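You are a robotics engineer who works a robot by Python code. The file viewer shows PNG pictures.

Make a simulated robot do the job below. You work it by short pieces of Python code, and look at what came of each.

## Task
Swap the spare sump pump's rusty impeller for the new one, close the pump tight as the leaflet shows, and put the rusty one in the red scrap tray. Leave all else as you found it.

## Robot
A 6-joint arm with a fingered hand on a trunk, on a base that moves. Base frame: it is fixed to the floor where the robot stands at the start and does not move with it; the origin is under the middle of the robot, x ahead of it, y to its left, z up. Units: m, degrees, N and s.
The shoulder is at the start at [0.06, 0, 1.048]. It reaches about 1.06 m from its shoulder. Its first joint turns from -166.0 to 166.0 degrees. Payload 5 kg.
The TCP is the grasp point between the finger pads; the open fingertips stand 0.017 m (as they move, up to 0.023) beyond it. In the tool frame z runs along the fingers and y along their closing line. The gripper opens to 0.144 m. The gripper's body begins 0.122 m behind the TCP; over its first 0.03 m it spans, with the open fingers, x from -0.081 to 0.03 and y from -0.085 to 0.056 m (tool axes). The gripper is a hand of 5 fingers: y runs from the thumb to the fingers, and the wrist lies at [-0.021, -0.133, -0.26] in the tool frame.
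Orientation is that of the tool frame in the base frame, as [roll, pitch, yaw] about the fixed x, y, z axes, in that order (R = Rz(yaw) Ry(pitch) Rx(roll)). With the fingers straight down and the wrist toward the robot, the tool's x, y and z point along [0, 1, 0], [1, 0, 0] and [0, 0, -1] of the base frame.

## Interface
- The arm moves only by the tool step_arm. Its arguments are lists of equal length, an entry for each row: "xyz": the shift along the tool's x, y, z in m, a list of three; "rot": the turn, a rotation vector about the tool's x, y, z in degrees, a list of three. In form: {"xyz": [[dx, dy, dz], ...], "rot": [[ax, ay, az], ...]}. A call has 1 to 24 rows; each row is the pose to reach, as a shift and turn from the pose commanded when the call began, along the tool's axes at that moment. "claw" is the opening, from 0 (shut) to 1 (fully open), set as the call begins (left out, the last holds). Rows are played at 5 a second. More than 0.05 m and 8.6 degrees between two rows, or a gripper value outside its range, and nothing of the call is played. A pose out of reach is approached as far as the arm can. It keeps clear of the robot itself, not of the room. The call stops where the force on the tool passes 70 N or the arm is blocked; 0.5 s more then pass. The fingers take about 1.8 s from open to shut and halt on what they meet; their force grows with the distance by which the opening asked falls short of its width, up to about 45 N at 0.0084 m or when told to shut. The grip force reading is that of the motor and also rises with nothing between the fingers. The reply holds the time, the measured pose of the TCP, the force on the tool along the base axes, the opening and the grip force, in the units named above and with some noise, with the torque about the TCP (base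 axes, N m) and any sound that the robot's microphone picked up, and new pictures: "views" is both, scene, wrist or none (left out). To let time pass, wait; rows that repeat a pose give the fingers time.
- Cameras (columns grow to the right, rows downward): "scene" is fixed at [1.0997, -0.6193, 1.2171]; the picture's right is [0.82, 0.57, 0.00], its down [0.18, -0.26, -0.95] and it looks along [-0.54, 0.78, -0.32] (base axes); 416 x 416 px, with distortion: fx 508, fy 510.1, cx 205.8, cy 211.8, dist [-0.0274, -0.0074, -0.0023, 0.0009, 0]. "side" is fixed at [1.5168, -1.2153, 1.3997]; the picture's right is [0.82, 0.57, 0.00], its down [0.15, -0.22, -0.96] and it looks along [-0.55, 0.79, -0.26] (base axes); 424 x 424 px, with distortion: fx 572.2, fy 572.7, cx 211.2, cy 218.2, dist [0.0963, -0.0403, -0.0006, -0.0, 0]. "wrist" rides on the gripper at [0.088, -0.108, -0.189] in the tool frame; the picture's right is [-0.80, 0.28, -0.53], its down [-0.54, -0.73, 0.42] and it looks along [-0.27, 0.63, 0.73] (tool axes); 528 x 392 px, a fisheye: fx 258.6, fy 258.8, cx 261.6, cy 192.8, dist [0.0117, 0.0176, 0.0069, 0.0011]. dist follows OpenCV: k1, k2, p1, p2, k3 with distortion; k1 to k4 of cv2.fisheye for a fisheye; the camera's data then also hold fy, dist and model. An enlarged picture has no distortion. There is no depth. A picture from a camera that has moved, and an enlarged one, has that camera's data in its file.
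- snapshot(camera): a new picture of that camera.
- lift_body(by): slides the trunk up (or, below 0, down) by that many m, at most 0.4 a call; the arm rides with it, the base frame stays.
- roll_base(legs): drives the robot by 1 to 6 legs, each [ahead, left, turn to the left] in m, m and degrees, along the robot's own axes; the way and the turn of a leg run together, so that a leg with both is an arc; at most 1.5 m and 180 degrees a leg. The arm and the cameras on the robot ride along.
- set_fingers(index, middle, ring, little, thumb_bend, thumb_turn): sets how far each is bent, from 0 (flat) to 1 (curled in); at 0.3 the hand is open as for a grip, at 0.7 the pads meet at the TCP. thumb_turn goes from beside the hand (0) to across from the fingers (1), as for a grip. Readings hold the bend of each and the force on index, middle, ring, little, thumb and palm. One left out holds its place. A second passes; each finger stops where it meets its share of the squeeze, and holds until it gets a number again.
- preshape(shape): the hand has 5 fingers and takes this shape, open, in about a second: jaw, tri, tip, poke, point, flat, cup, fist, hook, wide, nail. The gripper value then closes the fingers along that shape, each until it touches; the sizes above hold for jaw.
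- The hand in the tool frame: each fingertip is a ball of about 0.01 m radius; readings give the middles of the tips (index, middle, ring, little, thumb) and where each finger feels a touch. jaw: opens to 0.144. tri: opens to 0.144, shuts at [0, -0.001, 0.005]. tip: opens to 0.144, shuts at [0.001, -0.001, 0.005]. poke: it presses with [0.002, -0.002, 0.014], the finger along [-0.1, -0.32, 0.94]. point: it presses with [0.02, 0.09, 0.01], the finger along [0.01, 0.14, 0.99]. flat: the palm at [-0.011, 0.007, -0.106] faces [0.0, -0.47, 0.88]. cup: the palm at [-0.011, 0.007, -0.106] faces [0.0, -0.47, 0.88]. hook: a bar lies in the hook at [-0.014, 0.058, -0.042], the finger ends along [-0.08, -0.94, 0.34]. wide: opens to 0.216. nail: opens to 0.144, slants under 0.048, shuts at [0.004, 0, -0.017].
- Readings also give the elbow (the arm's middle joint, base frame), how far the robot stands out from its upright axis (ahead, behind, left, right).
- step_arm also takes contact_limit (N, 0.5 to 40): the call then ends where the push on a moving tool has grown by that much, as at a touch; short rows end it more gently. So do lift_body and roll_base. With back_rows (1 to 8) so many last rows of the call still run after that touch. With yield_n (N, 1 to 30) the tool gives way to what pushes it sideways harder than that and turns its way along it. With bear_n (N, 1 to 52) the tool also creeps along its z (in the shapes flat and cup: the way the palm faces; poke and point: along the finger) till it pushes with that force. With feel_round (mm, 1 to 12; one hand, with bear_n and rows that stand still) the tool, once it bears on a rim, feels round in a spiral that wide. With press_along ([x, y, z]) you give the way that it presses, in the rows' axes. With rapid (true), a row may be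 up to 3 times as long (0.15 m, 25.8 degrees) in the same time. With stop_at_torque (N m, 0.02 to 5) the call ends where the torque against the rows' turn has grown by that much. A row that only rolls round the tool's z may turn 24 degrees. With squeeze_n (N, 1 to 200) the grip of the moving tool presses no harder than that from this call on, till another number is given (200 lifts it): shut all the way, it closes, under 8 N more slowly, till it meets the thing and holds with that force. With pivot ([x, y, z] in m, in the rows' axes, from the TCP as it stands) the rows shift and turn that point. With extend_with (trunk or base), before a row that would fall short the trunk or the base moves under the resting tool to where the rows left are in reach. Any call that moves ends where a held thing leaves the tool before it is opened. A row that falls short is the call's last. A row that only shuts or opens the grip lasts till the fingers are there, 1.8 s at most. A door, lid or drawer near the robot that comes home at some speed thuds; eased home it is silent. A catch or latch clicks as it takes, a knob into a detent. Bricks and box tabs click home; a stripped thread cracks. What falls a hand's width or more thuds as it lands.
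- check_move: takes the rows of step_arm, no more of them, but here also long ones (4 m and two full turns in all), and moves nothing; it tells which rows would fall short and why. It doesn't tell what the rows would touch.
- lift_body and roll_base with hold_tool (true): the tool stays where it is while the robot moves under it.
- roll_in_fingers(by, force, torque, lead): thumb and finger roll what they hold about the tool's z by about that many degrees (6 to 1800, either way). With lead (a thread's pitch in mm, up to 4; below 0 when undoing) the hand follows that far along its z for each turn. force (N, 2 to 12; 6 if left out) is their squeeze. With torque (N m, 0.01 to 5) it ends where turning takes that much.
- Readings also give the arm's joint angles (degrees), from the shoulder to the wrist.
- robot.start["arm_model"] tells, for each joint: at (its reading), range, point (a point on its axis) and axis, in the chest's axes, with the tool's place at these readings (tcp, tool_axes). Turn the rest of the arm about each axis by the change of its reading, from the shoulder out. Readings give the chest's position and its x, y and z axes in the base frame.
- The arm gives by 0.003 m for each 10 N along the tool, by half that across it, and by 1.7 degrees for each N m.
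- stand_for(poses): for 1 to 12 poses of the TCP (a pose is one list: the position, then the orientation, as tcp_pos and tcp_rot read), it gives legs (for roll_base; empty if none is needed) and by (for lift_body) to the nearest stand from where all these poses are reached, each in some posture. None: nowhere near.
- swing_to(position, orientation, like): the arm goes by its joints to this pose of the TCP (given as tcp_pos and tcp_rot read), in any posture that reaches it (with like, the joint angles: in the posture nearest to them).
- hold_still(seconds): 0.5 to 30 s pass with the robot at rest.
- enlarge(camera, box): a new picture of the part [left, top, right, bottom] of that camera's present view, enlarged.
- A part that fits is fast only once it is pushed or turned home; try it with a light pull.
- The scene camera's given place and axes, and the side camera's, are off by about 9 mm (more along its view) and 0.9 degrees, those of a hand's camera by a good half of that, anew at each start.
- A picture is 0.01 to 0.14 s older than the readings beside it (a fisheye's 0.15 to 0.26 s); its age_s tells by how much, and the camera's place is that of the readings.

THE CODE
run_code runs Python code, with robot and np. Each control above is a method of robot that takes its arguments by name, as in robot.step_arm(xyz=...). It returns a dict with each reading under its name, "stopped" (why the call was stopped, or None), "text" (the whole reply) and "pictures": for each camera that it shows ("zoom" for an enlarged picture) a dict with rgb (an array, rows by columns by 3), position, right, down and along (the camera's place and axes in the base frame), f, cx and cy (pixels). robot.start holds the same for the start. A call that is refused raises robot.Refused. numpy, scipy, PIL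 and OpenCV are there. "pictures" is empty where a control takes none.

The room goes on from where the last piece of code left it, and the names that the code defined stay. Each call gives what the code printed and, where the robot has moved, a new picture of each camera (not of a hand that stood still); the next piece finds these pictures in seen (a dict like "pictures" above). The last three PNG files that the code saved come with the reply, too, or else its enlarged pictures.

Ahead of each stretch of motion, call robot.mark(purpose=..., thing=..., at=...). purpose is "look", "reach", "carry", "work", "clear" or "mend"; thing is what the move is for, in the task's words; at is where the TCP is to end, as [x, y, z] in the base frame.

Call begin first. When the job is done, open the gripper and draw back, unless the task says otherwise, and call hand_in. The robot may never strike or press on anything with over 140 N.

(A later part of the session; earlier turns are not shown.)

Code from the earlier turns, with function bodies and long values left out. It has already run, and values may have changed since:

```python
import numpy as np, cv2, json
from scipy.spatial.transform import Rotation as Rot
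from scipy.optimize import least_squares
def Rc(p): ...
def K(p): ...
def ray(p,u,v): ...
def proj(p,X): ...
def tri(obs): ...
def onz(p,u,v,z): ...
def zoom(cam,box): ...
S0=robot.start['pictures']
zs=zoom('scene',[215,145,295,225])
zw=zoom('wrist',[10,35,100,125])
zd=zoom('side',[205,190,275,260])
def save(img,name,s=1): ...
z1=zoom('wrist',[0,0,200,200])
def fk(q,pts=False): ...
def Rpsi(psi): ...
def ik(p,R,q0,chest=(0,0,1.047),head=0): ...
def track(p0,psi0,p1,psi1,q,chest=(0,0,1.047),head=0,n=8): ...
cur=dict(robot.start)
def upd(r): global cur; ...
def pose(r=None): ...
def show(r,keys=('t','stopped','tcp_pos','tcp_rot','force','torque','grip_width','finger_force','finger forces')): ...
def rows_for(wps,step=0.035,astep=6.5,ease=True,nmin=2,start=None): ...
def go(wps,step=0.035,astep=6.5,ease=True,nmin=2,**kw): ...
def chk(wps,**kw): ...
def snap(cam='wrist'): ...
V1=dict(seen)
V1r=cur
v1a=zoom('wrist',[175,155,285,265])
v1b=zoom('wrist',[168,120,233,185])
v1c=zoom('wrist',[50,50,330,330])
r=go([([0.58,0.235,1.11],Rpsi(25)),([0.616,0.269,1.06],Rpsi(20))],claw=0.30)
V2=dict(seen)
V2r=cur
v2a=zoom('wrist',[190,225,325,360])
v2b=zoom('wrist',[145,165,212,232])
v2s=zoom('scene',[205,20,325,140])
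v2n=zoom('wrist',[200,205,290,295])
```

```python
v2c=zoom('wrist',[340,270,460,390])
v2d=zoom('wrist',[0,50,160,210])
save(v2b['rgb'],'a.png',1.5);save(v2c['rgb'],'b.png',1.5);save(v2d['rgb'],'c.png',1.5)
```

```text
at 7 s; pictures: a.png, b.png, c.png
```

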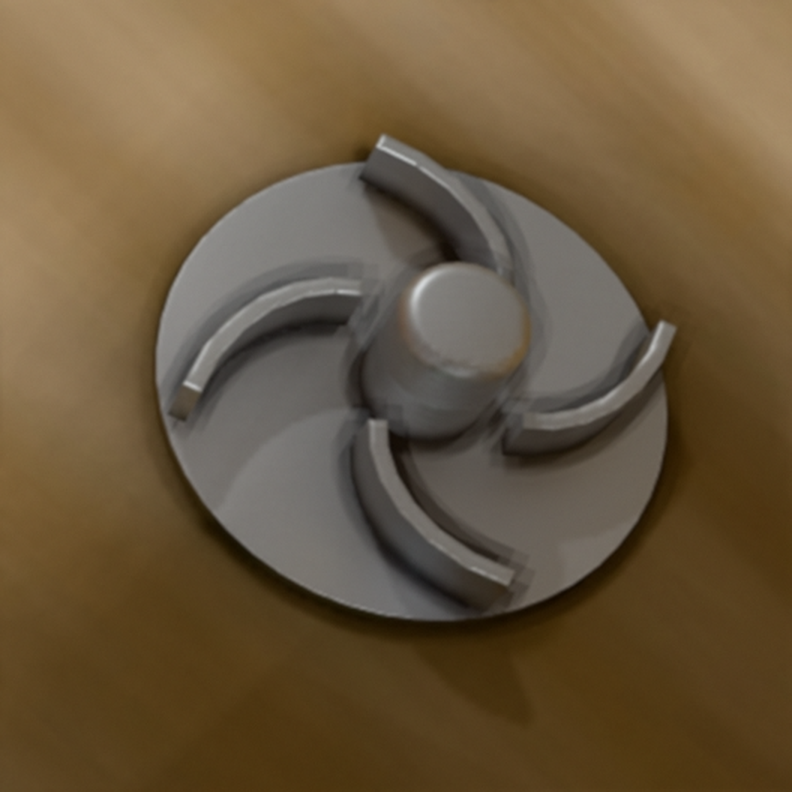

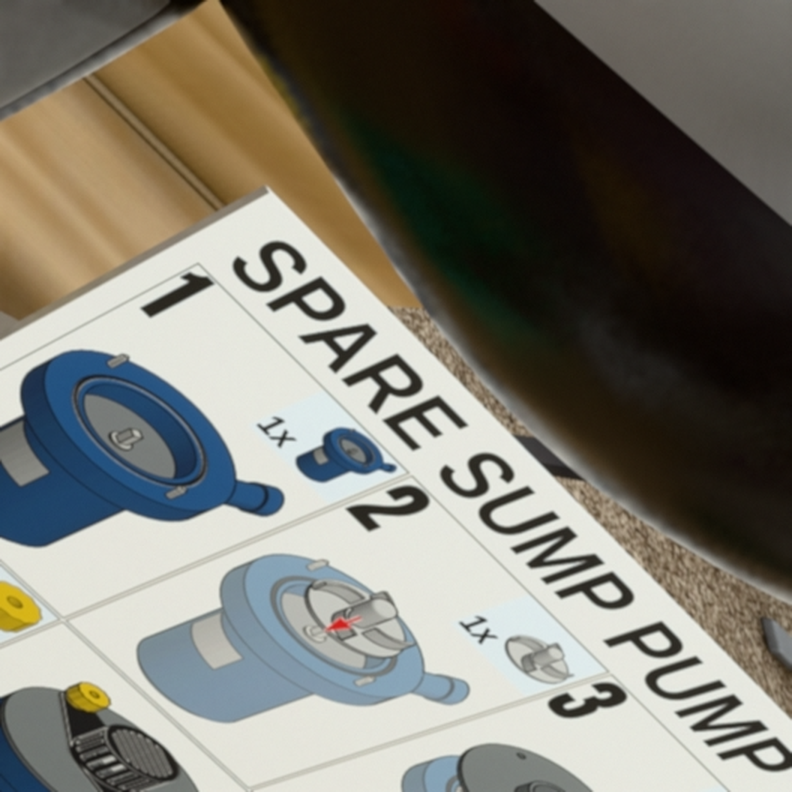

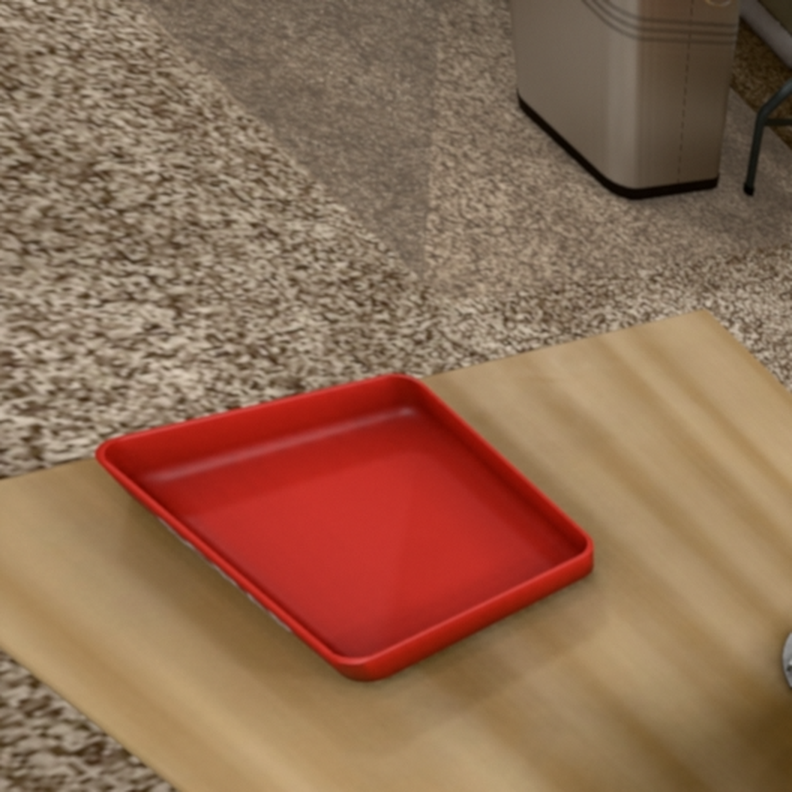

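```python
OBS=[]  # (poseid, cam, pic, name,u,v,sigma)
def add(pid,pic,d,s=1.0,sig=1.5,cam='wrist'):
    for n,(u,v) in d.items(): OBS.append((pid,cam,{k:w for k,w in pic.items() if k!='rgb'},n,u/s,v/s,sig))
add(0,zw,dict(near=(418,325),far=(121,153),str=(266,222)))
add(0,z1,dict(leafTL=(350,325),tablefar=(78,197),leafBL=(294,502)))
add(1,v1a,dict(near=(411,373),far=(212,70),str=(326,206)),sig=1)
add(1,v1b,dict(far=(404,403),A=(285,154),B=(400,278),D=(163,227)),sig=2)
add(1,v1b,dict(hub=(302,228)),sig=3)
add(1,v1c,dict(tablefar=(313,85),leafBL=(321,421),block=(266,296)))
add(2,v2a,dict(near=(653,578),far=(242,196),block=(193,79)),1.5,1)
add(2,v2n,dict(far=(241,498),block=(157,296)),1.5,1)
add(2,v2b,dict(A=(383,140),B=(668,324),D=(192,387)),1.5,2)
add(2,v2b,dict(hub=(467,316)),1.5,3)
add(2,v2c,dict(leafTL=(267,195)),1.5)
add(2,v2d,dict(tablefar=(707,310)),1.5)
add('s',zs,dict(near=(120,160),str=(201,83)),cam='scene',sig=2)
# points fixed in the tool frame
CAMT=np.array([0.088,-0.108,-0.189])
def camtool(pic,r):
    p,R=pose(r);return R.T@(pic['position']-p),R.T@Rc(pic)
for pic,r in((S0['wrist'],robot.start),(V1['wrist'],V1r),(V2['wrist'],V2r)): print(*camtool(pic,r))
sift=cv2.SIFT_create(contrastThreshold=0.02)
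def handmask():
    m=np.full((392,528),255,np.uint8)
    cv2.fillPoly(m,[np.array([(340,110),(528,220),(528,392),(400,392),(300,330),(200,370),(200,320),(260,260),(250,170)])],0);return m
def sift_pairs(pa,pb,ida,idb,tag,thr=2.5,nmax=40):
    g=[cv2.resize(cv2.cvtColor(p['rgb'],cv2.COLOR_RGB2GRAY),None,fx=2,fy=2,interpolation=cv2.INTER_CUBIC) for p in(pa,pb)]
    m=cv2.resize(handmask(),None,fx=2,fy=2)
    (k1,d1),(k2,d2)=[sift.detectAndCompute(x,m) for x in g]
    ms=[a for a,b in cv2.BFMatcher().knnMatch(d1,d2,k=2) if a.distance<0.7*b.distance];out=[]
    for a in sorted(ms,key=lambda a:a.distance):
        u1=(np.array(k1[a.queryIdx].pt)-.5)/2;u2=(np.array(k2[a.trainIdx].pt)-.5)/2
        X,_=tri([(pa,*u1),(pb,*u2)])
        e=np.linalg.norm(proj(pa,X)[0]-u1)+np.linalg.norm(proj(pb,X)[0]-u2)
        if e<thr*2 and -0.1<X[2]<2.5 and np.linalg.norm(X-pa['position'])>0.2: out.append((u1,u2,X))
    out=out[:nmax]
    for i,(u1,u2,X) in enumerate(out):
        add(ida,pa,{f'{tag}{i}':u1},sig=0.6);add(idb,pb,{f'{tag}{i}':u2},sig=0.6)
    print(tag,len(ms),len(out))
sift_pairs(S0['wrist'],V1['wrist'],0,1,'_a');sift_pairs(V1['wrist'],V2['wrist'],1,2,'_b');sift_pairs(S0['wrist'],V2['wrist'],0,2,'_c')
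```

```text
[ 0.0883 -0.1088 -0.1883] [[-0.796  -0.5431 -0.2671]
 [ 0.2849 -0.7256  0.6262]
 [-0.5339  0.4223  0.7324]]
[ 0.0898 -0.1074 -0.1889] [[-0.796  -0.5425 -0.2688]
 [ 0.2837 -0.7263  0.626 ]
 [-0.5348  0.422   0.7321]]
[ 0.087  -0.1096 -0.1877] [[-0.7964 -0.542  -0.2683]
 [ 0.2838 -0.7266  0.6257]
 [-0.5341  0.4221  0.7326]]
_a 546 40
_b 425 40
_c 112 40
at 7 s; pictures: none, as the robot has not moved
```

```python
from scipy.sparse import lil_matrix
cts=[camtool(pic,r) for pic,r in((S0['wrist'],robot.start),(V1['wrist'],V1r),(V2['wrist'],V2r))]
CT=np.mean([c[0] for c in cts],0);CR=Rot.from_matrix(np.array([c[1] for c in cts])).mean().as_matrix()
print(CT)
TOOLOBS=[({k:w for k,w in v2n.items() if k!='rgb'},np.array([-0.0001,0.0305,0.0063]),555/1.5,148/1.5,4)]
CAL={'wrist':np.zeros(6),'scene':np.zeros(6),'side':np.zeros(6)};PC={}
def corr(pic,c,pc=None):
    q=dict(pic);R=Rc(pic);U,_,Vt=np.linalg.svd(R);R=U@Vt
    if pc is not None: c=c+pc
    q['position']=np.array(pic['position'])+R@c[:3];R=R@Rot.from_rotvec(c[3:]).as_matrix()
    q['right'],q['down'],q['along']=R.T;return q
def toolcam(pic):
    q=dict(pic);q['position']=CT;q['right'],q['down'],q['along']=CR.T;return q
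def BA(sp=0.0003,sr=0.0005,verbose=True):
    global PTS
    names=sorted({o[3] for o in OBS});names=[n for n in names if len({(o[0]) for o in OBS if o[3]==n})>1]
    ob=[o for o in OBS if o[3] in names];pids=sorted({o[0] for o in ob if o[1]=='wrist'},key=str)
    X0=np.array([tri([(o[2],o[4],o[5]) for o in ob if o[3]==n])[0] for n in names])
    cams=['wrist','scene','side'];o1=18;o2=o1+6*len(pids)
    # precompute rays in camera frames
    D=[];P=[];RR=[];W_=[];ci=[];pi=[];ni=[]
    for o in ob:
        _,d=ray(o[2],o[4],o[5]);R=Rc(o[2]);dc=np.linalg.solve(R,d);U,_,Vt=np.linalg.svd(R)
        _,d2=ray(o[2],o[4]+.7,o[5]+.7);W_.append(1/(np.linalg.norm(d2-d)*o[6]))
        D.append(dc/np.linalg.norm(dc));P.append(o[2]['position']);RR.append(U@Vt);ci.append(cams.index(o[1]));pi.append(pids.index(o[0]) if o[1]=='wrist' else len(pids));ni.append(names.index(o[3]))
    D,P,RR,W_,ci,pi,ni=map(np.array,(D,P,RR,W_,ci,pi,ni))
    def f(x):
        C=x[:18].reshape(3,6);Pc=np.r_[x[o1:o2].reshape(-1,6),np.zeros((1,6))];X=x[o2:].reshape(-1,3)
        c=C[ci]+Pc[pi];v=np.einsum('nji,nj->ni',RR,X[ni]-P)-c[:,:3];v=Rot.from_rotvec(c[:,3:]).inv().apply(v);v/=np.linalg.norm(v,axis=1)[:,None]
        res=[((v-D)*W_[:,None]).ravel(),C[0]/np.r_[[.0035]*3,[.0055]*3],C[1]/np.r_[[.006]*3,[.009]*3],C[2]/np.r_[[.006]*3,[.009]*3],(Pc[:-1]/np.r_[[sp]*3,[sr]*3]).ravel()]
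        for pic,Xt,u,v_,s in TOOLOBS: res.append((proj(corr(toolcam(pic),C[0]),Xt)[0]-[u,v_])/s)
        return np.concatenate(res)
    x0=np.r_[np.concatenate([CAL[c] for c in cams]),np.zeros(6*len(pids)),X0.ravel()]
    s=least_squares(f,x0,loss='soft_l1',x_scale='jac',max_nfev=60)
    x=s.x
    for i,c in enumerate(cams): CAL[c]=x[6*i:6*i+6]
    for i,p in enumerate(pids): PC[p]=x[o1+6*i:o1+6*i+6]
    PTS={n:x[o2+3*i:o2+3*i+3] for i,n in enumerate(names)}
    cov=np.linalg.pinv(s.jac.T@s.jac);sd=np.sqrt(np.diag(cov))
    if verbose:
        print('cost',s.cost,len(s.fun));print('wrist',CAL['wrist'],sd[:6]);print('scene',CAL['scene'])
        for p in pids: print(p,PC[p])
        e=np.linalg.norm(s.fun[:3*len(ob)].reshape(-1,3),axis=1)
        for i,n in enumerate(names):
            if n[0]!='_': print(n,PTS[n],sd[o2+3*i:o2+3*i+3],e[ni==i].round(1))
        print('tool res',s.fun[len(s.fun)-2*len(TOOLOBS):])
BA()
```

```text
[ 0.0884 -0.1086 -0.1883]
cost 101.26542675238223 848
wrist [ 0.0063 -0.0014 -0.0019 -0.0023 -0.0081 -0.0021] [0.001  0.0009 0.0024 0.0021 0.0023 0.0013]
scene [-0.0032 -0.0012  0.0006  0.0025 -0.0182 -0.002 ]
0 [ 0.0001 -0.0001 -0.0003 -0.0004 -0.0004  0.0001]
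1 [-0.0001  0.0002  0.0001  0.0001  0.0002 -0.0002]
2 [-0.     -0.      0.0001  0.0002  0.0001  0.    ]
A [0.7267 0.4241 0.8402] [0.0026 0.0016 0.004 ] [0.4 0.3]
B [0.7456 0.3701 0.8395] [0.0026 0.0013 0.0037] [0.3 0.2]
D [0.6723 0.4057 0.8385] [0.0021 0.0013 0.0036] [0.5 0.3]
block [0.8287 0.27   0.5938] [0.0077 0.0016 0.0146] [63.5  0.8  0.6]
far [0.6125 0.2661 0.9933] [0.0015 0.0008 0.0022] [0.4 0.4 0.4 0.6 0.3]
hub [0.7087 0.388  0.8543] [0.0029 0.0016 0.0046] [0. 0.]
leafBL [0.5305 0.0783 0.8332] [0.003  0.002  0.0066] [0.2 0.2]
leafTL [0.678  0.0932 1.0908] [0.0019 0.0014 0.0024] [0.5 0.2]
near [0.6263 0.1314 0.9937] [0.0015 0.0009 0.0022] [0.8 0.2 0.4 0.3]
str [0.6178 0.1988 1.0074] [0.0018 0.001  0.0025] [2.7 1.5 0.4]
tablefar [0.8311 0.7092 0.829 ] [0.0045 0.0059 0.0051] [0.1 0.6 0.1]
tool res [ 0.3301 -0.1598]
at 7 s; pictures: none, as the robot has not moved
```

```python
OBS[:]=[o for o in OBS if not(o[3]=='block')]
BA()
for i in range(4):
    r=robot.snapshot(camera='wrist');print(r.keys() if i==0 else '',r.get('tcp_pos'),r.get('tcp_rot'),r['pictures']['wrist']['position'],r['pictures']['wrist']['along'])
print(V2['wrist']['position'],v2a['position'])
print(cur['text'])
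T=fk(cur['joint angles']);print(np.array(cur['chest position'])+np.array(cur['chest axes']).T@T[:3,3])
```

```text
cost 24.00574184195569 839
wrist [ 0.0063 -0.0014 -0.0019 -0.0022 -0.0081 -0.0021] [0.001  0.0009 0.0024 0.0021 0.0023 0.0013]
scene [-0.0031 -0.0012  0.0006  0.0025 -0.0182 -0.002 ]
0 [ 0.0001 -0.0001 -0.0003 -0.0004 -0.0004  0.0001]
1 [-0.0001  0.0002  0.0001  0.0001  0.0002 -0.0002]
2 [-0.     -0.      0.0001  0.0002  0.0001  0.    ]
A [0.7268 0.4241 0.8402] [0.0026 0.0016 0.004 ] [0.4 0.3]
B [0.7456 0.3701 0.8395] [0.0026 0.0013 0.0038] [0.3 0.2]
D [0.6723 0.4058 0.8385] [0.0021 0.0013 0.0036] [0.5 0.4]
far [0.6125 0.2661 0.9933] [0.0015 0.0008 0.0022] [0.4 0.4 0.4 0.6 0.3]
hub [0.7087 0.388  0.8543] [0.0029 0.0016 0.0046] [0. 0.]
leafBL [0.5305 0.0783 0.8332] [0.003  0.002  0.0066] [0.2 0.2]
leafTL [0.678  0.0932 1.0908] [0.0019 0.0014 0.0024] [0.5 0.2]
near [0.6263 0.1314 0.9937] [0.0015 0.0009 0.0022] [0.8 0.2 0.4 0.3]
str [0.6178 0.1988 1.0073] [0.0018 0.001  0.0025] [2.7 1.5 0.4]
tablefar [0.8311 0.7093 0.8291] [0.0045 0.0059 0.0051] [0.1 0.6 0.1]
tool res [ 0.3287 -0.1602]
dict_keys(['stopped', 'text', 'taken', 'pictures']) None None [0.4839 0.3118 1.2511] [ 0.6744 -0.0346 -0.7377]
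 None None [0.4839 0.3118 1.2511] [ 0.6744 -0.0346 -0.7377]
 None None [0.4839 0.3118 1.2511] [ 0.6744 -0.0346 -0.7377]
 None None [0.4839 0.3118 1.2511] [ 0.6744 -0.0346 -0.7377]
[0.4839 0.3118 1.2511] [0.4839 0.3118 1.2511]
t: 7.2
tcp_pos: [0.6153, 0.2684, 1.0622]
tcp_rot: [-179.7, -0.4, 110.0]
force: [-0.4, 0.7, -0.2]
torque: [0.02, 0.01, 0.01]
grip_width: 0.0421
finger_force: 0.0
shape: tip
bend: [0.58, 0.93, 0.95, 0.96, 0.58, 1.0]
finger forces: [0.1, 0.0, 0.0, 0.1, 0.1, 0.1]
fingertips: [[-0.0001, 0.0305, 0.0063], [-0.0124, -0.0049, -0.0665], [-0.0349, -0.0102, -0.0789], [-0.052, -0.0122, -0.0876], [0.0002, -0.0328, 0.0041]]
joint angles: [-24.5, 5.9, 0.0, 99.7, -15.2, 44.0, -4.5]
elbow: [0.1304, 0.0303, 1.3957]
joints allow a turn about the tool's z of: [120.0, -110.0]
trunk travel left (down, up): [-0.457, 0.133]
robot x, y, heading: [0.0001, 0.0023, -0.1]
stands out: [0.684, 0.319, 0.324, 0.319]
chest position: [0.0015, 0.0009, 1.0473]
chest axes: [[1.0, 0.0, -0.0008], [0.0, 1.0, -0.001], [0.0008, 0.001, 1.0]]
[0.6146 0.2676 1.0614]
at 7 s; pictures: none, as the robot has not moved
```

```python
CTS=[c for c in cts]
def cpose(pic=None):
    pic=pic or snap()
    R=Rc(pic);U,_,Vt=np.linalg.svd(R);R=U@Vt@CR.T
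    return np.array(pic['position'])-R@CT,R
def rows_for(wps,step=0.035,astep=6.5,ease=True,nmin=2,start=None):
    p0,R0=start or cpose()
    P=[p0]+[np.array(w[0],float) for w in wps];Rs=[R0]+[w[1] for w in wps]
    L=[max(np.linalg.norm(P[i+1]-P[i])/step,np.degrees(Rot.from_matrix(Rs[i].T@Rs[i+1]).magnitude())/astep,1e-6) for i in range(len(wps))]
    C=np.r_[0,np.cumsum(L)];tot=C[-1]
    n=int(min(24,max(nmin,np.ceil(tot+(1.5 if ease else 0)))))
    w=np.ones(n)
    if ease and n>=4: w[0]=.5;w[-1]=.35;w[-2]=.75
    s=np.cumsum(w)/w.sum()*tot
    xyz=[];rot=[]
    for x in s:
        i=min(len(L)-1,int(np.searchsorted(C,x-1e-9)-1));i=max(i,0);t=(x-C[i])/L[i]
        p=P[i]*(1-t)+P[i+1]*t;R=Rs[i]@Rot.from_rotvec(Rot.from_matrix(Rs[i].T@Rs[i+1]).as_rotvec()*t).as_matrix()
        xyz.append((R0.T@(p-p0)).round(5).tolist());rot.append(np.degrees(Rot.from_matrix(R0.T@R).as_rotvec()).round(3).tolist())
    return xyz,rot
def where():
    pic=snap();p,R=cpose(pic);e=Rot.from_matrix(R).as_euler('xyz',degrees=True)
    print('cam-pose',p,e.round(2),'psi',round(e[2]-90,2));return p,R
def go(wps,step=0.035,astep=6.5,ease=True,nmin=2,**kw):
    xyz,rot=rows_for(wps,step,astep,ease,nmin)
    r=upd(robot.step_arm(xyz=xyz,rot=rot,**kw));show(r);where();CTS.append(camtool(snap(),r));return r
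def C(pic,cam='wrist'): return corr(pic,CAL[cam])
def zat(X,size=70,cam='wrist'):
    pic=snap(cam);u,v=proj(C(pic,cam),X)[0];h,w=pic['rgb'].shape[:2]
    l=int(np.clip(round(u-size/2),0,w-size));t=int(np.clip(round(v-size/2),0,h-size))
    return zoom(cam,[l,t,l+size,t+size])
def over(pic,pts,name,cam='wrist',s=1.5,lines=()):
    im=cv2.resize(np.ascontiguousarray(pic['rgb']),None,fx=s,fy=s,interpolation=cv2.INTER_CUBIC);pc=C(pic,cam)
    for X in pts:
        u,v=(proj(pc,X)[0]+.5)*s-.5;cv2.drawMarker(im,(int(round(u)),int(round(v))),(255,0,255),cv2.MARKER_CROSS,12,1)
    for Ln in lines:
        uv=(proj(pc,Ln)+.5)*s-.5;cv2.polylines(im,[(uv*16).astype(np.int32)],False,(0,255,0),1,cv2.LINE_AA,4)
    save(im,name)
def circ(c,r,R=np.eye(3),n=64):
    a=np.linspace(0,2*np.pi,n+1);return np.array(c)+np.c_[r*np.cos(a),r*np.sin(a),0*a]@R.T
def pinch(X,psi,z=None,off=(0,-0.001)):
    R=Rpsi(psi);p=np.array(X,float)-R@np.array([off[0],off[1],0])
    if z is not None:p[2]=z
    return p,R
where()
robot.mark(purpose='reach',thing='far yellow nut',at=[0.613,0.267,0.996])
r=go([pinch(PTS['far'],20,1.014)],step=0.02)
v3=zat(PTS['far'],70);v3n=zat(PTS['near'],66);v3s=zoom('scene',[228,120,308,200])
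p,R=cpose();tips=[p+R@np.array(cur['fingertips'][i]) for i in(0,4)]
over(v3,[PTS['far']]+tips,'a.png');over(v3n,[PTS['near']],'b.png');over(v3s,[PTS['far'],PTS['near']]+tips,'c.png','scene',2)
```

```text
cam-pose [0.6147 0.2667 1.0616] [-179.69   -0.41  109.97] psi 19.97
t: 8.4 | stopped: None | tcp_pos: [0.6151, 0.2674, 1.0141] | tcp_rot: [-180.0, 0.2, 110.1] | force: [0.8, 0.1, -0.1] | torque: [0.03, -0.01, -0.04] | grip_width: 0.0421 | finger_force: 0.0 | finger forces: [0.0, 0.1, 0.1, 0.1, 0.0, 0.1]
cam-pose [0.6145 0.2674 1.0142] [179.96   0.09 110.08] psi 20.08
at 8 s; pictures: scene, wrist, side, a.png, b.png, c.png
```

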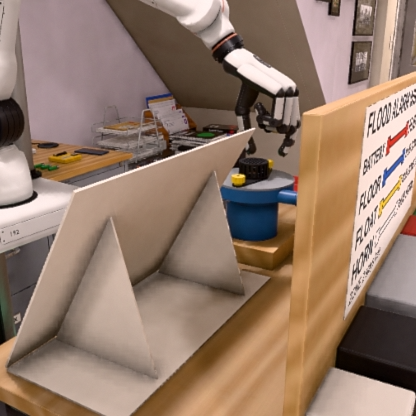

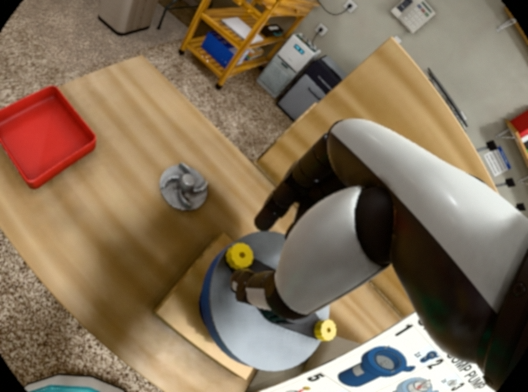

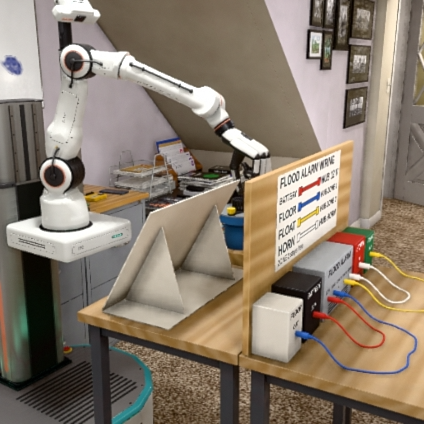

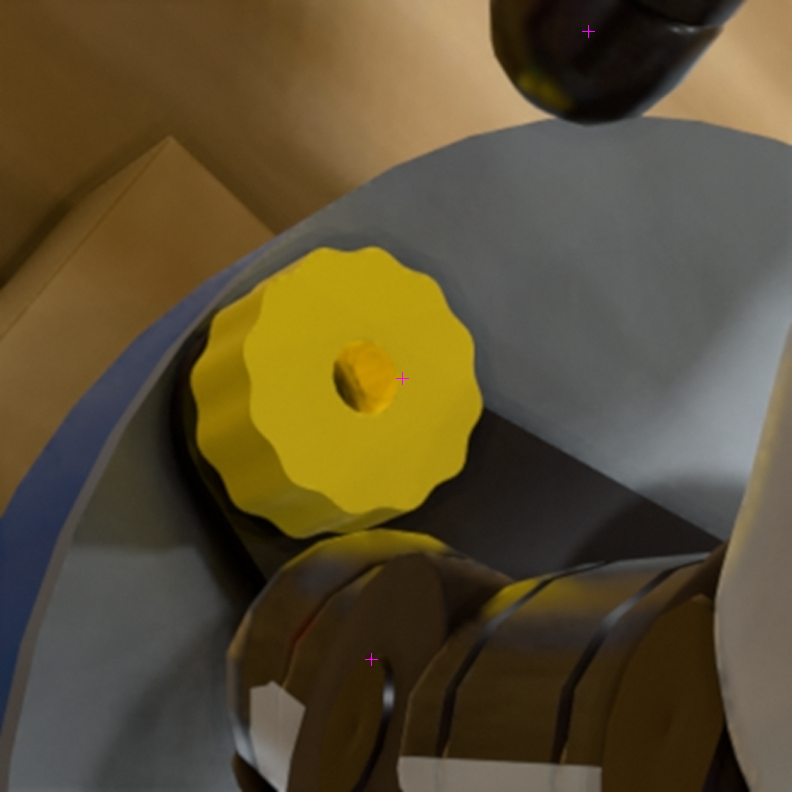

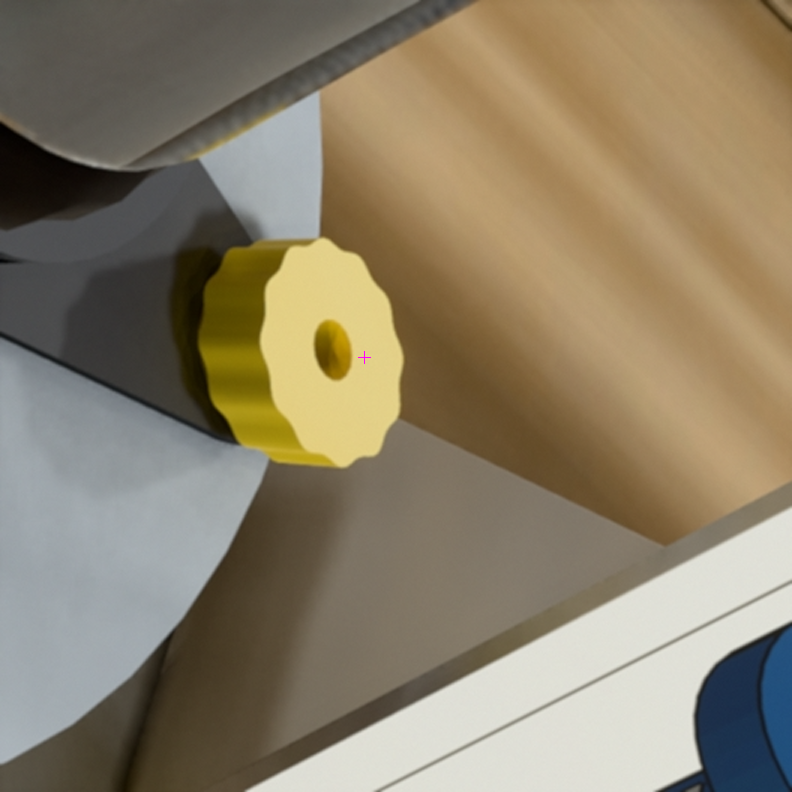

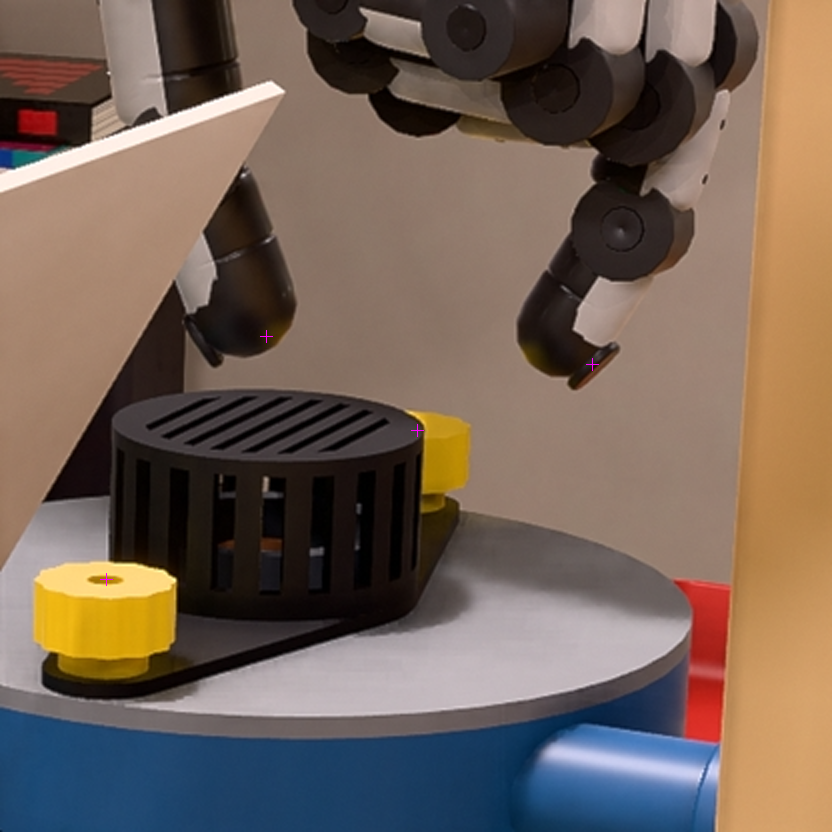

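```python
v3b=zat(PTS['far'],70)
print({k:v for k,v in v3.items() if k!='rgb'});print({k:v for k,v in v3b.items() if k!='rgb'})
g=lambda p:cv2.cvtColor(p['rgb'],cv2.COLOR_RGB2GRAY).astype(np.float32)
print(cv2.phaseCorrelate(g(v3)[150:370,100:340],g(v3b)[150:370,100:340]))
r=robot.snapshot(camera='wrist');print(r['text'],r['taken'])
print({k:v for k,v in seen['wrist'].items() if k!='rgb'})
over(v3b,[PTS['far']]+tips,'a.png')
```

```text
{'position': array([0.482 , 0.3134, 1.2023]), 'right': array([ 0.5395, -0.6496,  0.5357]), 'down': array([-0.4954, -0.7594, -0.4218]), 'along': array([ 0.6808, -0.0377, -0.7315]), 'f': 1802.5, 'cx': 379.8, 'cy': -190.8, 'age_s': 0.241}
{'position': array([0.482 , 0.3134, 1.2023]), 'right': array([ 0.5395, -0.6496,  0.5357]), 'down': array([-0.4954, -0.7594, -0.4218]), 'along': array([ 0.6808, -0.0377, -0.7315]), 'f': 1802.5, 'cx': 379.8, 'cy': -190.8, 'age_s': 0.241}
((0.008425119310288665, 0.5167462443972681), 1.0403969191092033)
taken 
{'position': array([0.482 , 0.3134, 1.2023]), 'right': array([ 0.5395, -0.6496,  0.5357]), 'down': array([-0.4954, -0.7594, -0.4218]), 'along': array([ 0.6808, -0.0377, -0.7315]), 'f': 258.6, 'cx': 261.6, 'cy': 192.8, 'fy': 258.8, 'dist': array([0.0117, 0.0176, 0.0069, 0.0011]), 'model': 'fisheye', 'age_s': 0.241}
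at 8 s; pictures: a.png
```

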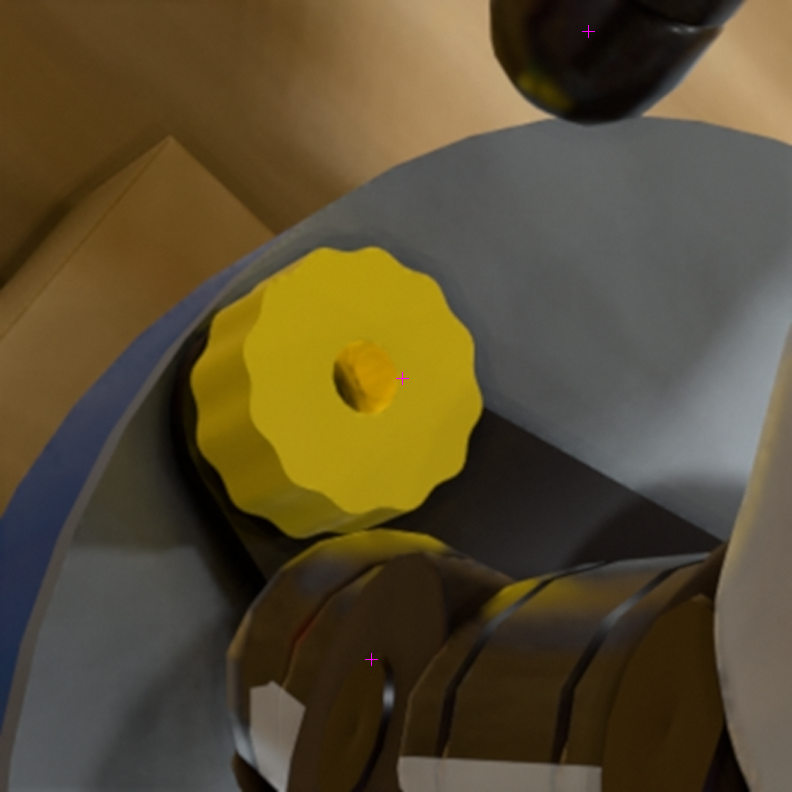

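```python
r=upd(robot.hold_still(seconds=0.5));show(r);where()
v3=zat(PTS['far'],70);v3n=zat(PTS['near'],66);v3s=zoom('scene',[228,120,308,200])
p,R=cpose();tips=[p+R@np.array(cur['fingertips'][i]) for i in(0,4)]
print({k:v for k,v in v3.items() if k!='rgb'})
over(v3,[PTS['far']]+tips,'a.png');over(v3n,[PTS['near']],'b.png');over(v3s,[PTS['far'],PTS['near']]+tips,'c.png','scene',2)
```

```text
t: 8.9 | stopped: None | tcp_pos: [0.6149, 0.2674, 1.0141] | tcp_rot: [180.0, 0.1, 110.0] | force: [-0.2, 0.2, 0.3] | torque: [-0.03, -0.01, -0.03] | grip_width: 0.0421 | finger_force: 0.1 | finger forces: [0.0, 0.1, 0.0, 0.0, 0.0, 0.0]
cam-pose [0.6143 0.2675 1.0143] [179.96   0.07 110.05] psi 20.05
{'position': array([0.4818, 0.3135, 1.2024]), 'right': array([ 0.5392, -0.65  ,  0.5355]), 'down': array([-0.4958, -0.759 , -0.422 ]), 'along': array([ 0.6807, -0.0379, -0.7315]), 'f': 1802.5, 'cx': 379.8, 'cy': -190.8, 'age_s': 0.215}
at 9 s; pictures: scene, wrist, side, a.png, b.png, c.png
```

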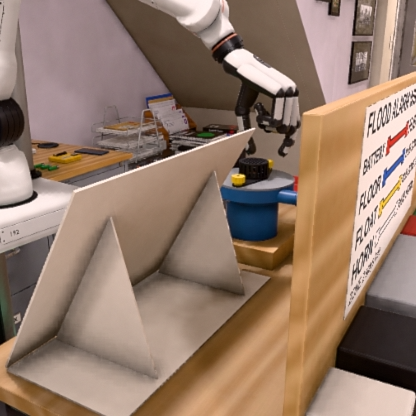

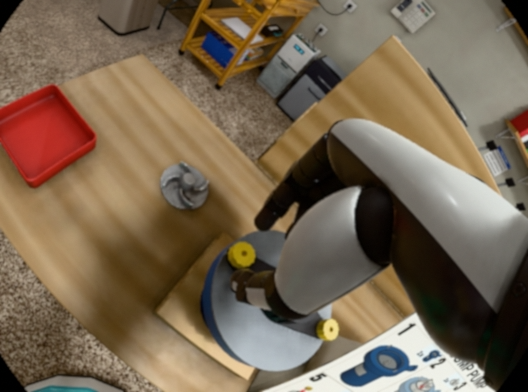

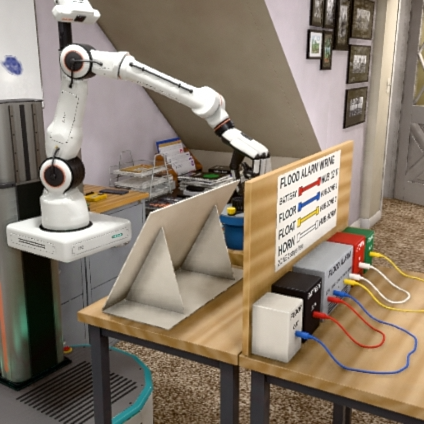

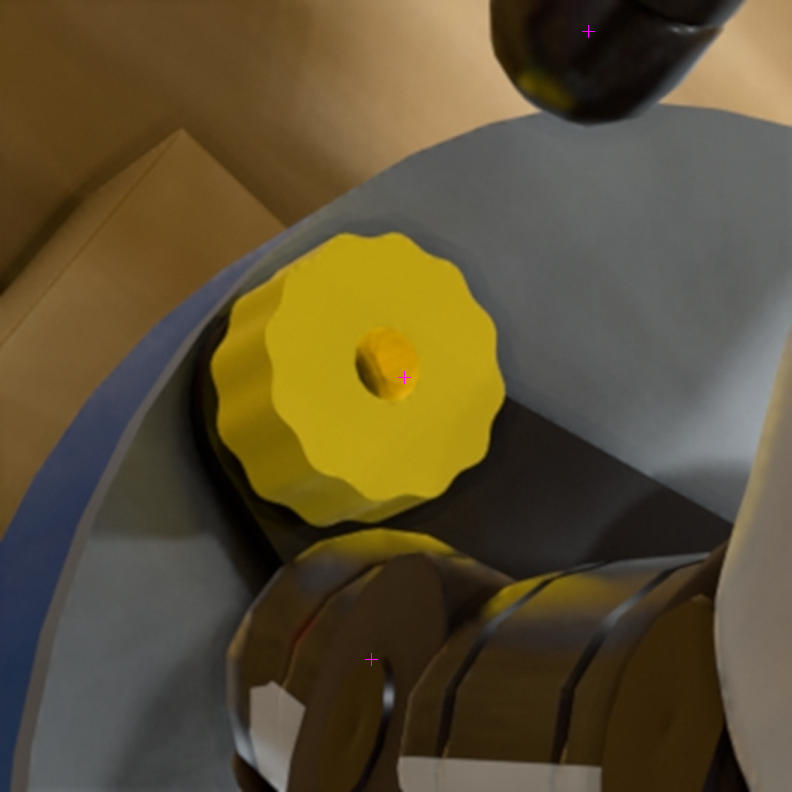

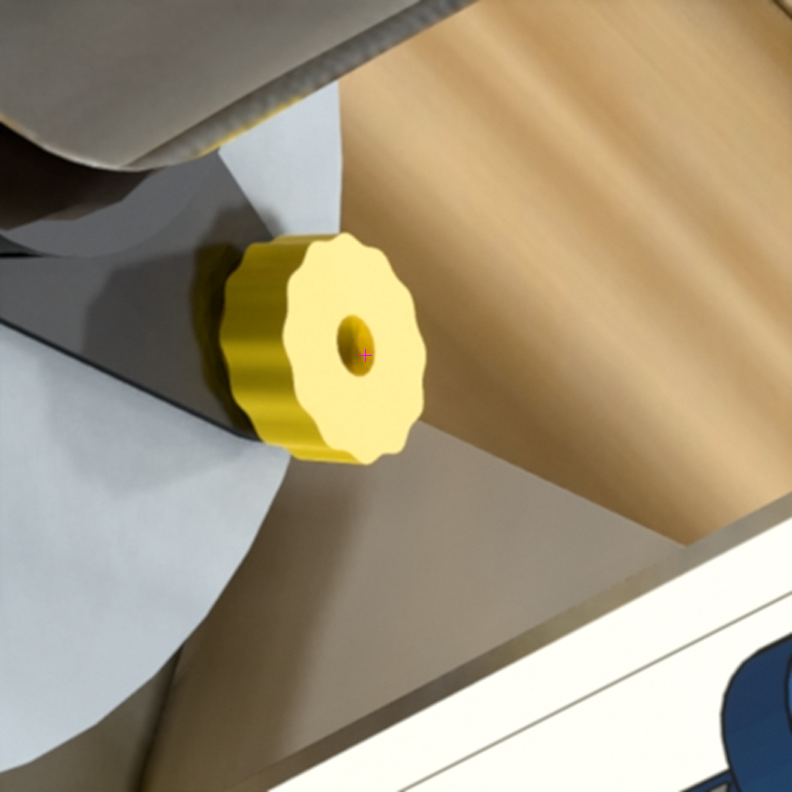

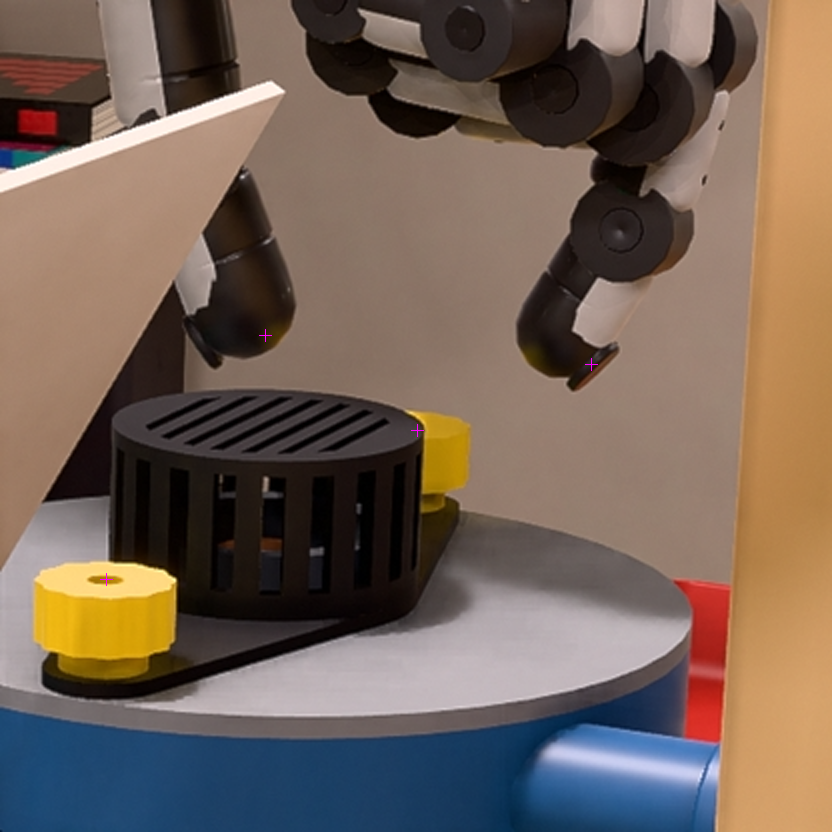

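```python
def nopix(p): return {k:w for k,w in p.items() if k!='rgb'}
add(3,v3,dict(far=(388,364),blockC=(182,128)),1.5,1)
add(3,v3n,dict(near=(356,345)),1.5,1)
add(2,v2n,dict(blockC=(157,296)),1.5,1)
add('s',v3s,dict(far=(406.5,426),near=(105,579),str=(267,426)),2,1.5,cam='scene')
add('d',zd,dict(near=(158,109.5)),1,1.5,cam='side')
V3=snap()
sift_pairs(S0['wrist'],V3,0,3,'_d');sift_pairs(V1['wrist'],V3,1,3,'_e',nmax=25)
v3c=zat(PTS['leafTL'],100);v3i=zat(PTS['hub'],70)
WORLDOBS=[('scene',nopix(v3s),tips[0],561/2,334/2,2),('scene',nopix(v3s),tips[1],249/2,311/2,2)]
STALE={1,2}
def BA(sp=0.0002,sr=0.0003,verbose=True):
    global PTS
    names=sorted({o[3] for o in OBS});names=[n for n in names if len({(o[0]) for o in OBS if o[3]==n})>1]
    ob=[o for o in OBS if o[3] in names];pids=sorted({o[0] for o in ob if o[1]=='wrist'},key=str)
    X0=np.array([tri([(C(o[2],o[1]),o[4],o[5]) for o in ob if o[3]==n])[0] for n in names])
    cams=['wrist','scene','side'];o1=18;o2=o1+6*len(pids)
    D=[];P=[];RR=[];W_=[];ci=[];pi=[];ni=[]
    for o in ob:
        _,d=ray(o[2],o[4],o[5]);R=Rc(o[2]);dc=np.linalg.solve(R,d);U,_,Vt=np.linalg.svd(R)
        _,d2=ray(o[2],o[4]+.7,o[5]+.7);W_.append(1/(np.linalg.norm(d2-d)*o[6]))
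        D.append(dc/np.linalg.norm(dc));P.append(o[2]['position']);RR.append(U@Vt);ci.append(cams.index(o[1]));pi.append(pids.index(o[0]) if o[1]=='wrist' else len(pids));ni.append(names.index(o[3]))
    D,P,RR,W_,ci,pi,ni=map(np.array,(D,P,RR,W_,ci,pi,ni))
    SG=np.array([np.r_[[.004]*3,[.008]*3] if p in STALE else np.r_[[sp]*3,[sr]*3] for p in pids])
    def f(x):
        Cc=x[:18].reshape(3,6);Pc=np.r_[x[o1:o2].reshape(-1,6),np.zeros((1,6))];X=x[o2:].reshape(-1,3)
        c=Cc[ci]+Pc[pi];v=np.einsum('nji,nj->ni',RR,X[ni]-P)-c[:,:3];v=Rot.from_rotvec(c[:,3:]).inv().apply(v);v/=np.linalg.norm(v,axis=1)[:,None]
        res=[((v-D)*W_[:,None]).ravel(),Cc[0]/np.r_[[.0035]*3,[.0055]*3],Cc[1]/np.r_[[.006]*3,[.009]*3],Cc[2]/np.r_[[.006]*3,[.009]*3],(Pc[:-1]/SG).ravel()]
        for pic,Xt,u,v_,s in TOOLOBS: res.append((proj(corr(toolcam(pic),Cc[0]),Xt)[0]-[u,v_])/s)
        for cam,pic,Xw,u,v_,s in WORLDOBS: res.append((proj(corr(pic,Cc[cams.index(cam)]),Xw)[0]-[u,v_])/s)
        return np.concatenate(res)
    x0=np.r_[np.concatenate([CAL[c] for c in cams]),np.zeros(6*len(pids)),X0.ravel()]
    s=least_squares(f,x0,loss='soft_l1',x_scale='jac',max_nfev=60)
    x=s.x
    for i,c in enumerate(cams): CAL[c]=x[6*i:6*i+6]
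    for i,p in enumerate(pids): PC[p]=x[o1+6*i:o1+6*i+6]
    PTS={n:x[o2+3*i:o2+3*i+3] for i,n in enumerate(names)}
    cov=np.linalg.pinv(s.jac.T@s.jac);sd=np.sqrt(np.diag(cov))
    if verbose:
        print('cost',s.cost,len(s.fun));print('wrist',CAL['wrist'],sd[:6]);print('scene',CAL['scene'])
        for p in pids: print(p,PC[p])
        e=np.linalg.norm(s.fun[:3*len(ob)].reshape(-1,3),axis=1)
        for i,n in enumerate(names):
            if n[0]!='_': print(n,PTS[n],sd[o2+3*i:o2+3*i+3],e[ni==i].round(1))
        print('tool/world res',s.fun[len(s.fun)-2*len(TOOLOBS)-2*len(WORLDOBS):].round(1))
BA()
over(v3c,[PTS['leafTL']],'a.png');over(v3i,[PTS[k] for k in('hub','A','B','D')],'b.png')
```

```text
_d 75 40
_e 373 25
cost 33.83084775209147 1263
wrist [ 0.0059  0.0006  0.002   0.0037 -0.0067 -0.0026] [0.0011 0.001  0.0011 0.0034 0.0031 0.0012]
scene [-0.0063 -0.0004 -0.0019 -0.0015 -0.0116  0.0022]
0 [ 0.     -0.0001 -0.0001 -0.0003 -0.0005  0.    ]
1 [-0.0012  0.0008  0.0014 -0.      0.0005 -0.0019]
2 [-0.0015 -0.0009 -0.0001  0.0008  0.0001 -0.0012]
3 [-0.      0.0001  0.0001  0.0003  0.0004 -0.    ]
A [0.7306 0.4266 0.8356] [0.0024 0.0016 0.0034] [0.4 0.3]
B [0.7496 0.3724 0.8351] [0.0024 0.0013 0.0031] [0.4 0.3]
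D [0.6759 0.4079 0.8338] [0.0019 0.0014 0.003 ] [0.4 0.3]
blockC [0.695  0.2874 0.8564] [0.0039 0.0009 0.0066] [0.2 0.3]
far [0.6153 0.2671 0.9891] [0.0009 0.0008 0.0008] [0.5 0.2 0.2 0.6 0.2 0.2 0.9]
hub [0.7125 0.3902 0.8498] [0.0027 0.0016 0.0041] [0. 0.]
leafBL [0.5352 0.079  0.826 ] [0.0028 0.002  0.0062] [0.1 0. ]
leafTL [0.6814 0.0939 1.0869] [0.0014 0.0013 0.0014] [0.7 0.2]
near [0.6298 0.1322 0.9895] [0.001  0.0009 0.0008] [1.1 1.  0.4 0.3 0.5 0.3 0. ]
str [0.6216 0.2001 1.0025] [0.001  0.0009 0.0008] [3.3 1.2 0.7 0.9]
tablefar [0.8347 0.714  0.825 ] [0.0044 0.0063 0.0048] [0.1 0.5 0.2]
tool/world res [ 0.3 -0.1  1.5  0.6 -1.8 -0.4]
at 9 s; pictures: a.png, b.png
```

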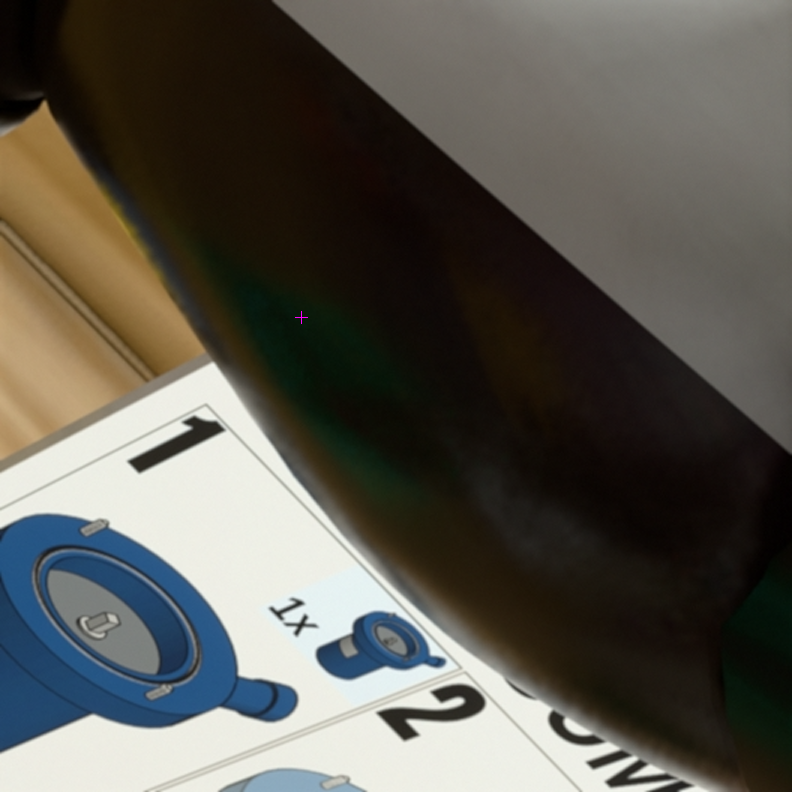

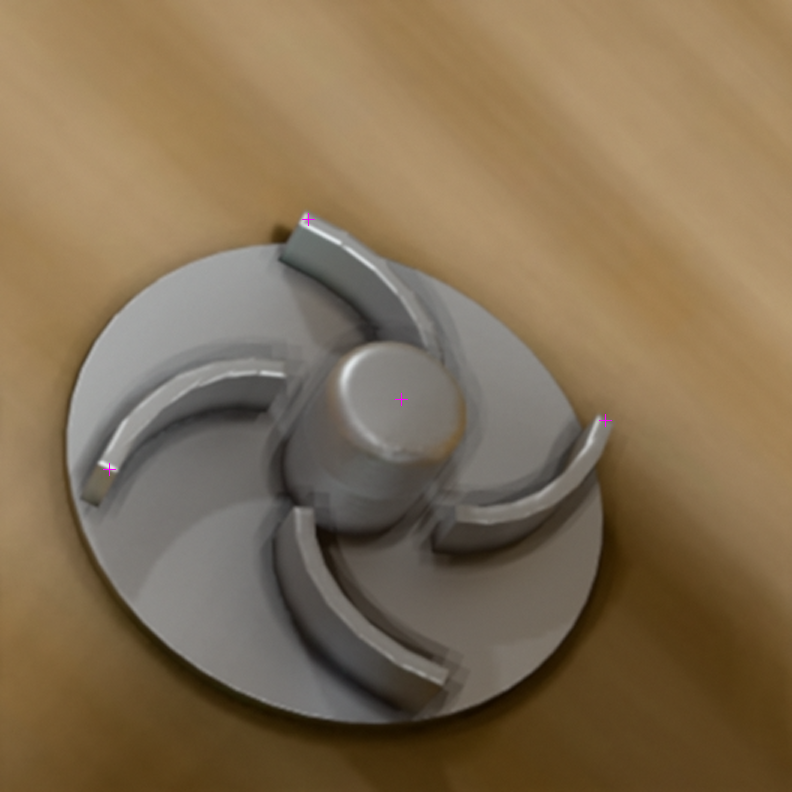

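```python
add(3,v3i,dict(A=(307,216),B=(604,419),D=(107,465),hub=(401,400)),1.5,2)
def go(wps,step=0.035,astep=6.5,ease=True,nmin=2,settle=0,**kw):
    xyz,rot=rows_for(wps,step,astep,ease,nmin)
    xyz+= [xyz[-1]]*settle;rot+=[rot[-1]]*settle
    r=upd(robot.step_arm(xyz=xyz,rot=rot,**kw));show(r);where();CTS.append(camtool(snap(),r));return r
robot.mark(purpose='reach',thing='far yellow nut',at=[0.616,0.2675,0.991])
r=go([pinch(PTS['far'],20,0.991)],step=0.008,contact_limit=5,claw=0.235,settle=1)
v4=zat(PTS['far'],70);v4s=zoom('scene',[228,130,308,210])
p,R=cpose();tips=[p+R@np.array(cur['fingertips'][i]) for i in(0,4)];print(cur['fingertips'])
over(v4,[PTS['far']]+tips,'a.png');over(v4s,[PTS['far'],PTS['near']]+tips,'c.png','scene',2)
```

```text
t: 10.3 | stopped: None | tcp_pos: [0.6172, 0.2689, 0.9912] | tcp_rot: [180.0, 0.1, 110.0] | force: [-0.3, -0.4, 0.4] | torque: [0.02, 0.03, 0.02] | grip_width: 0.0329 | finger_force: 0.1 | finger forces: [0.0, 0.0, 0.0, 0.1, 0.0, 0.1]
cam-pose [0.6171 0.2678 0.9894] [-179.99    0.05  110.05] psi 20.05
[[0.0008, 0.0268, 0.0059], [-0.0124, -0.0049, -0.0665], [-0.0348, -0.0098, -0.0772], [-0.052, -0.0122, -0.0876], [0.0, -0.0279, 0.0034]]
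at 10 s; pictures: scene, wrist, side, a.png, c.png
```

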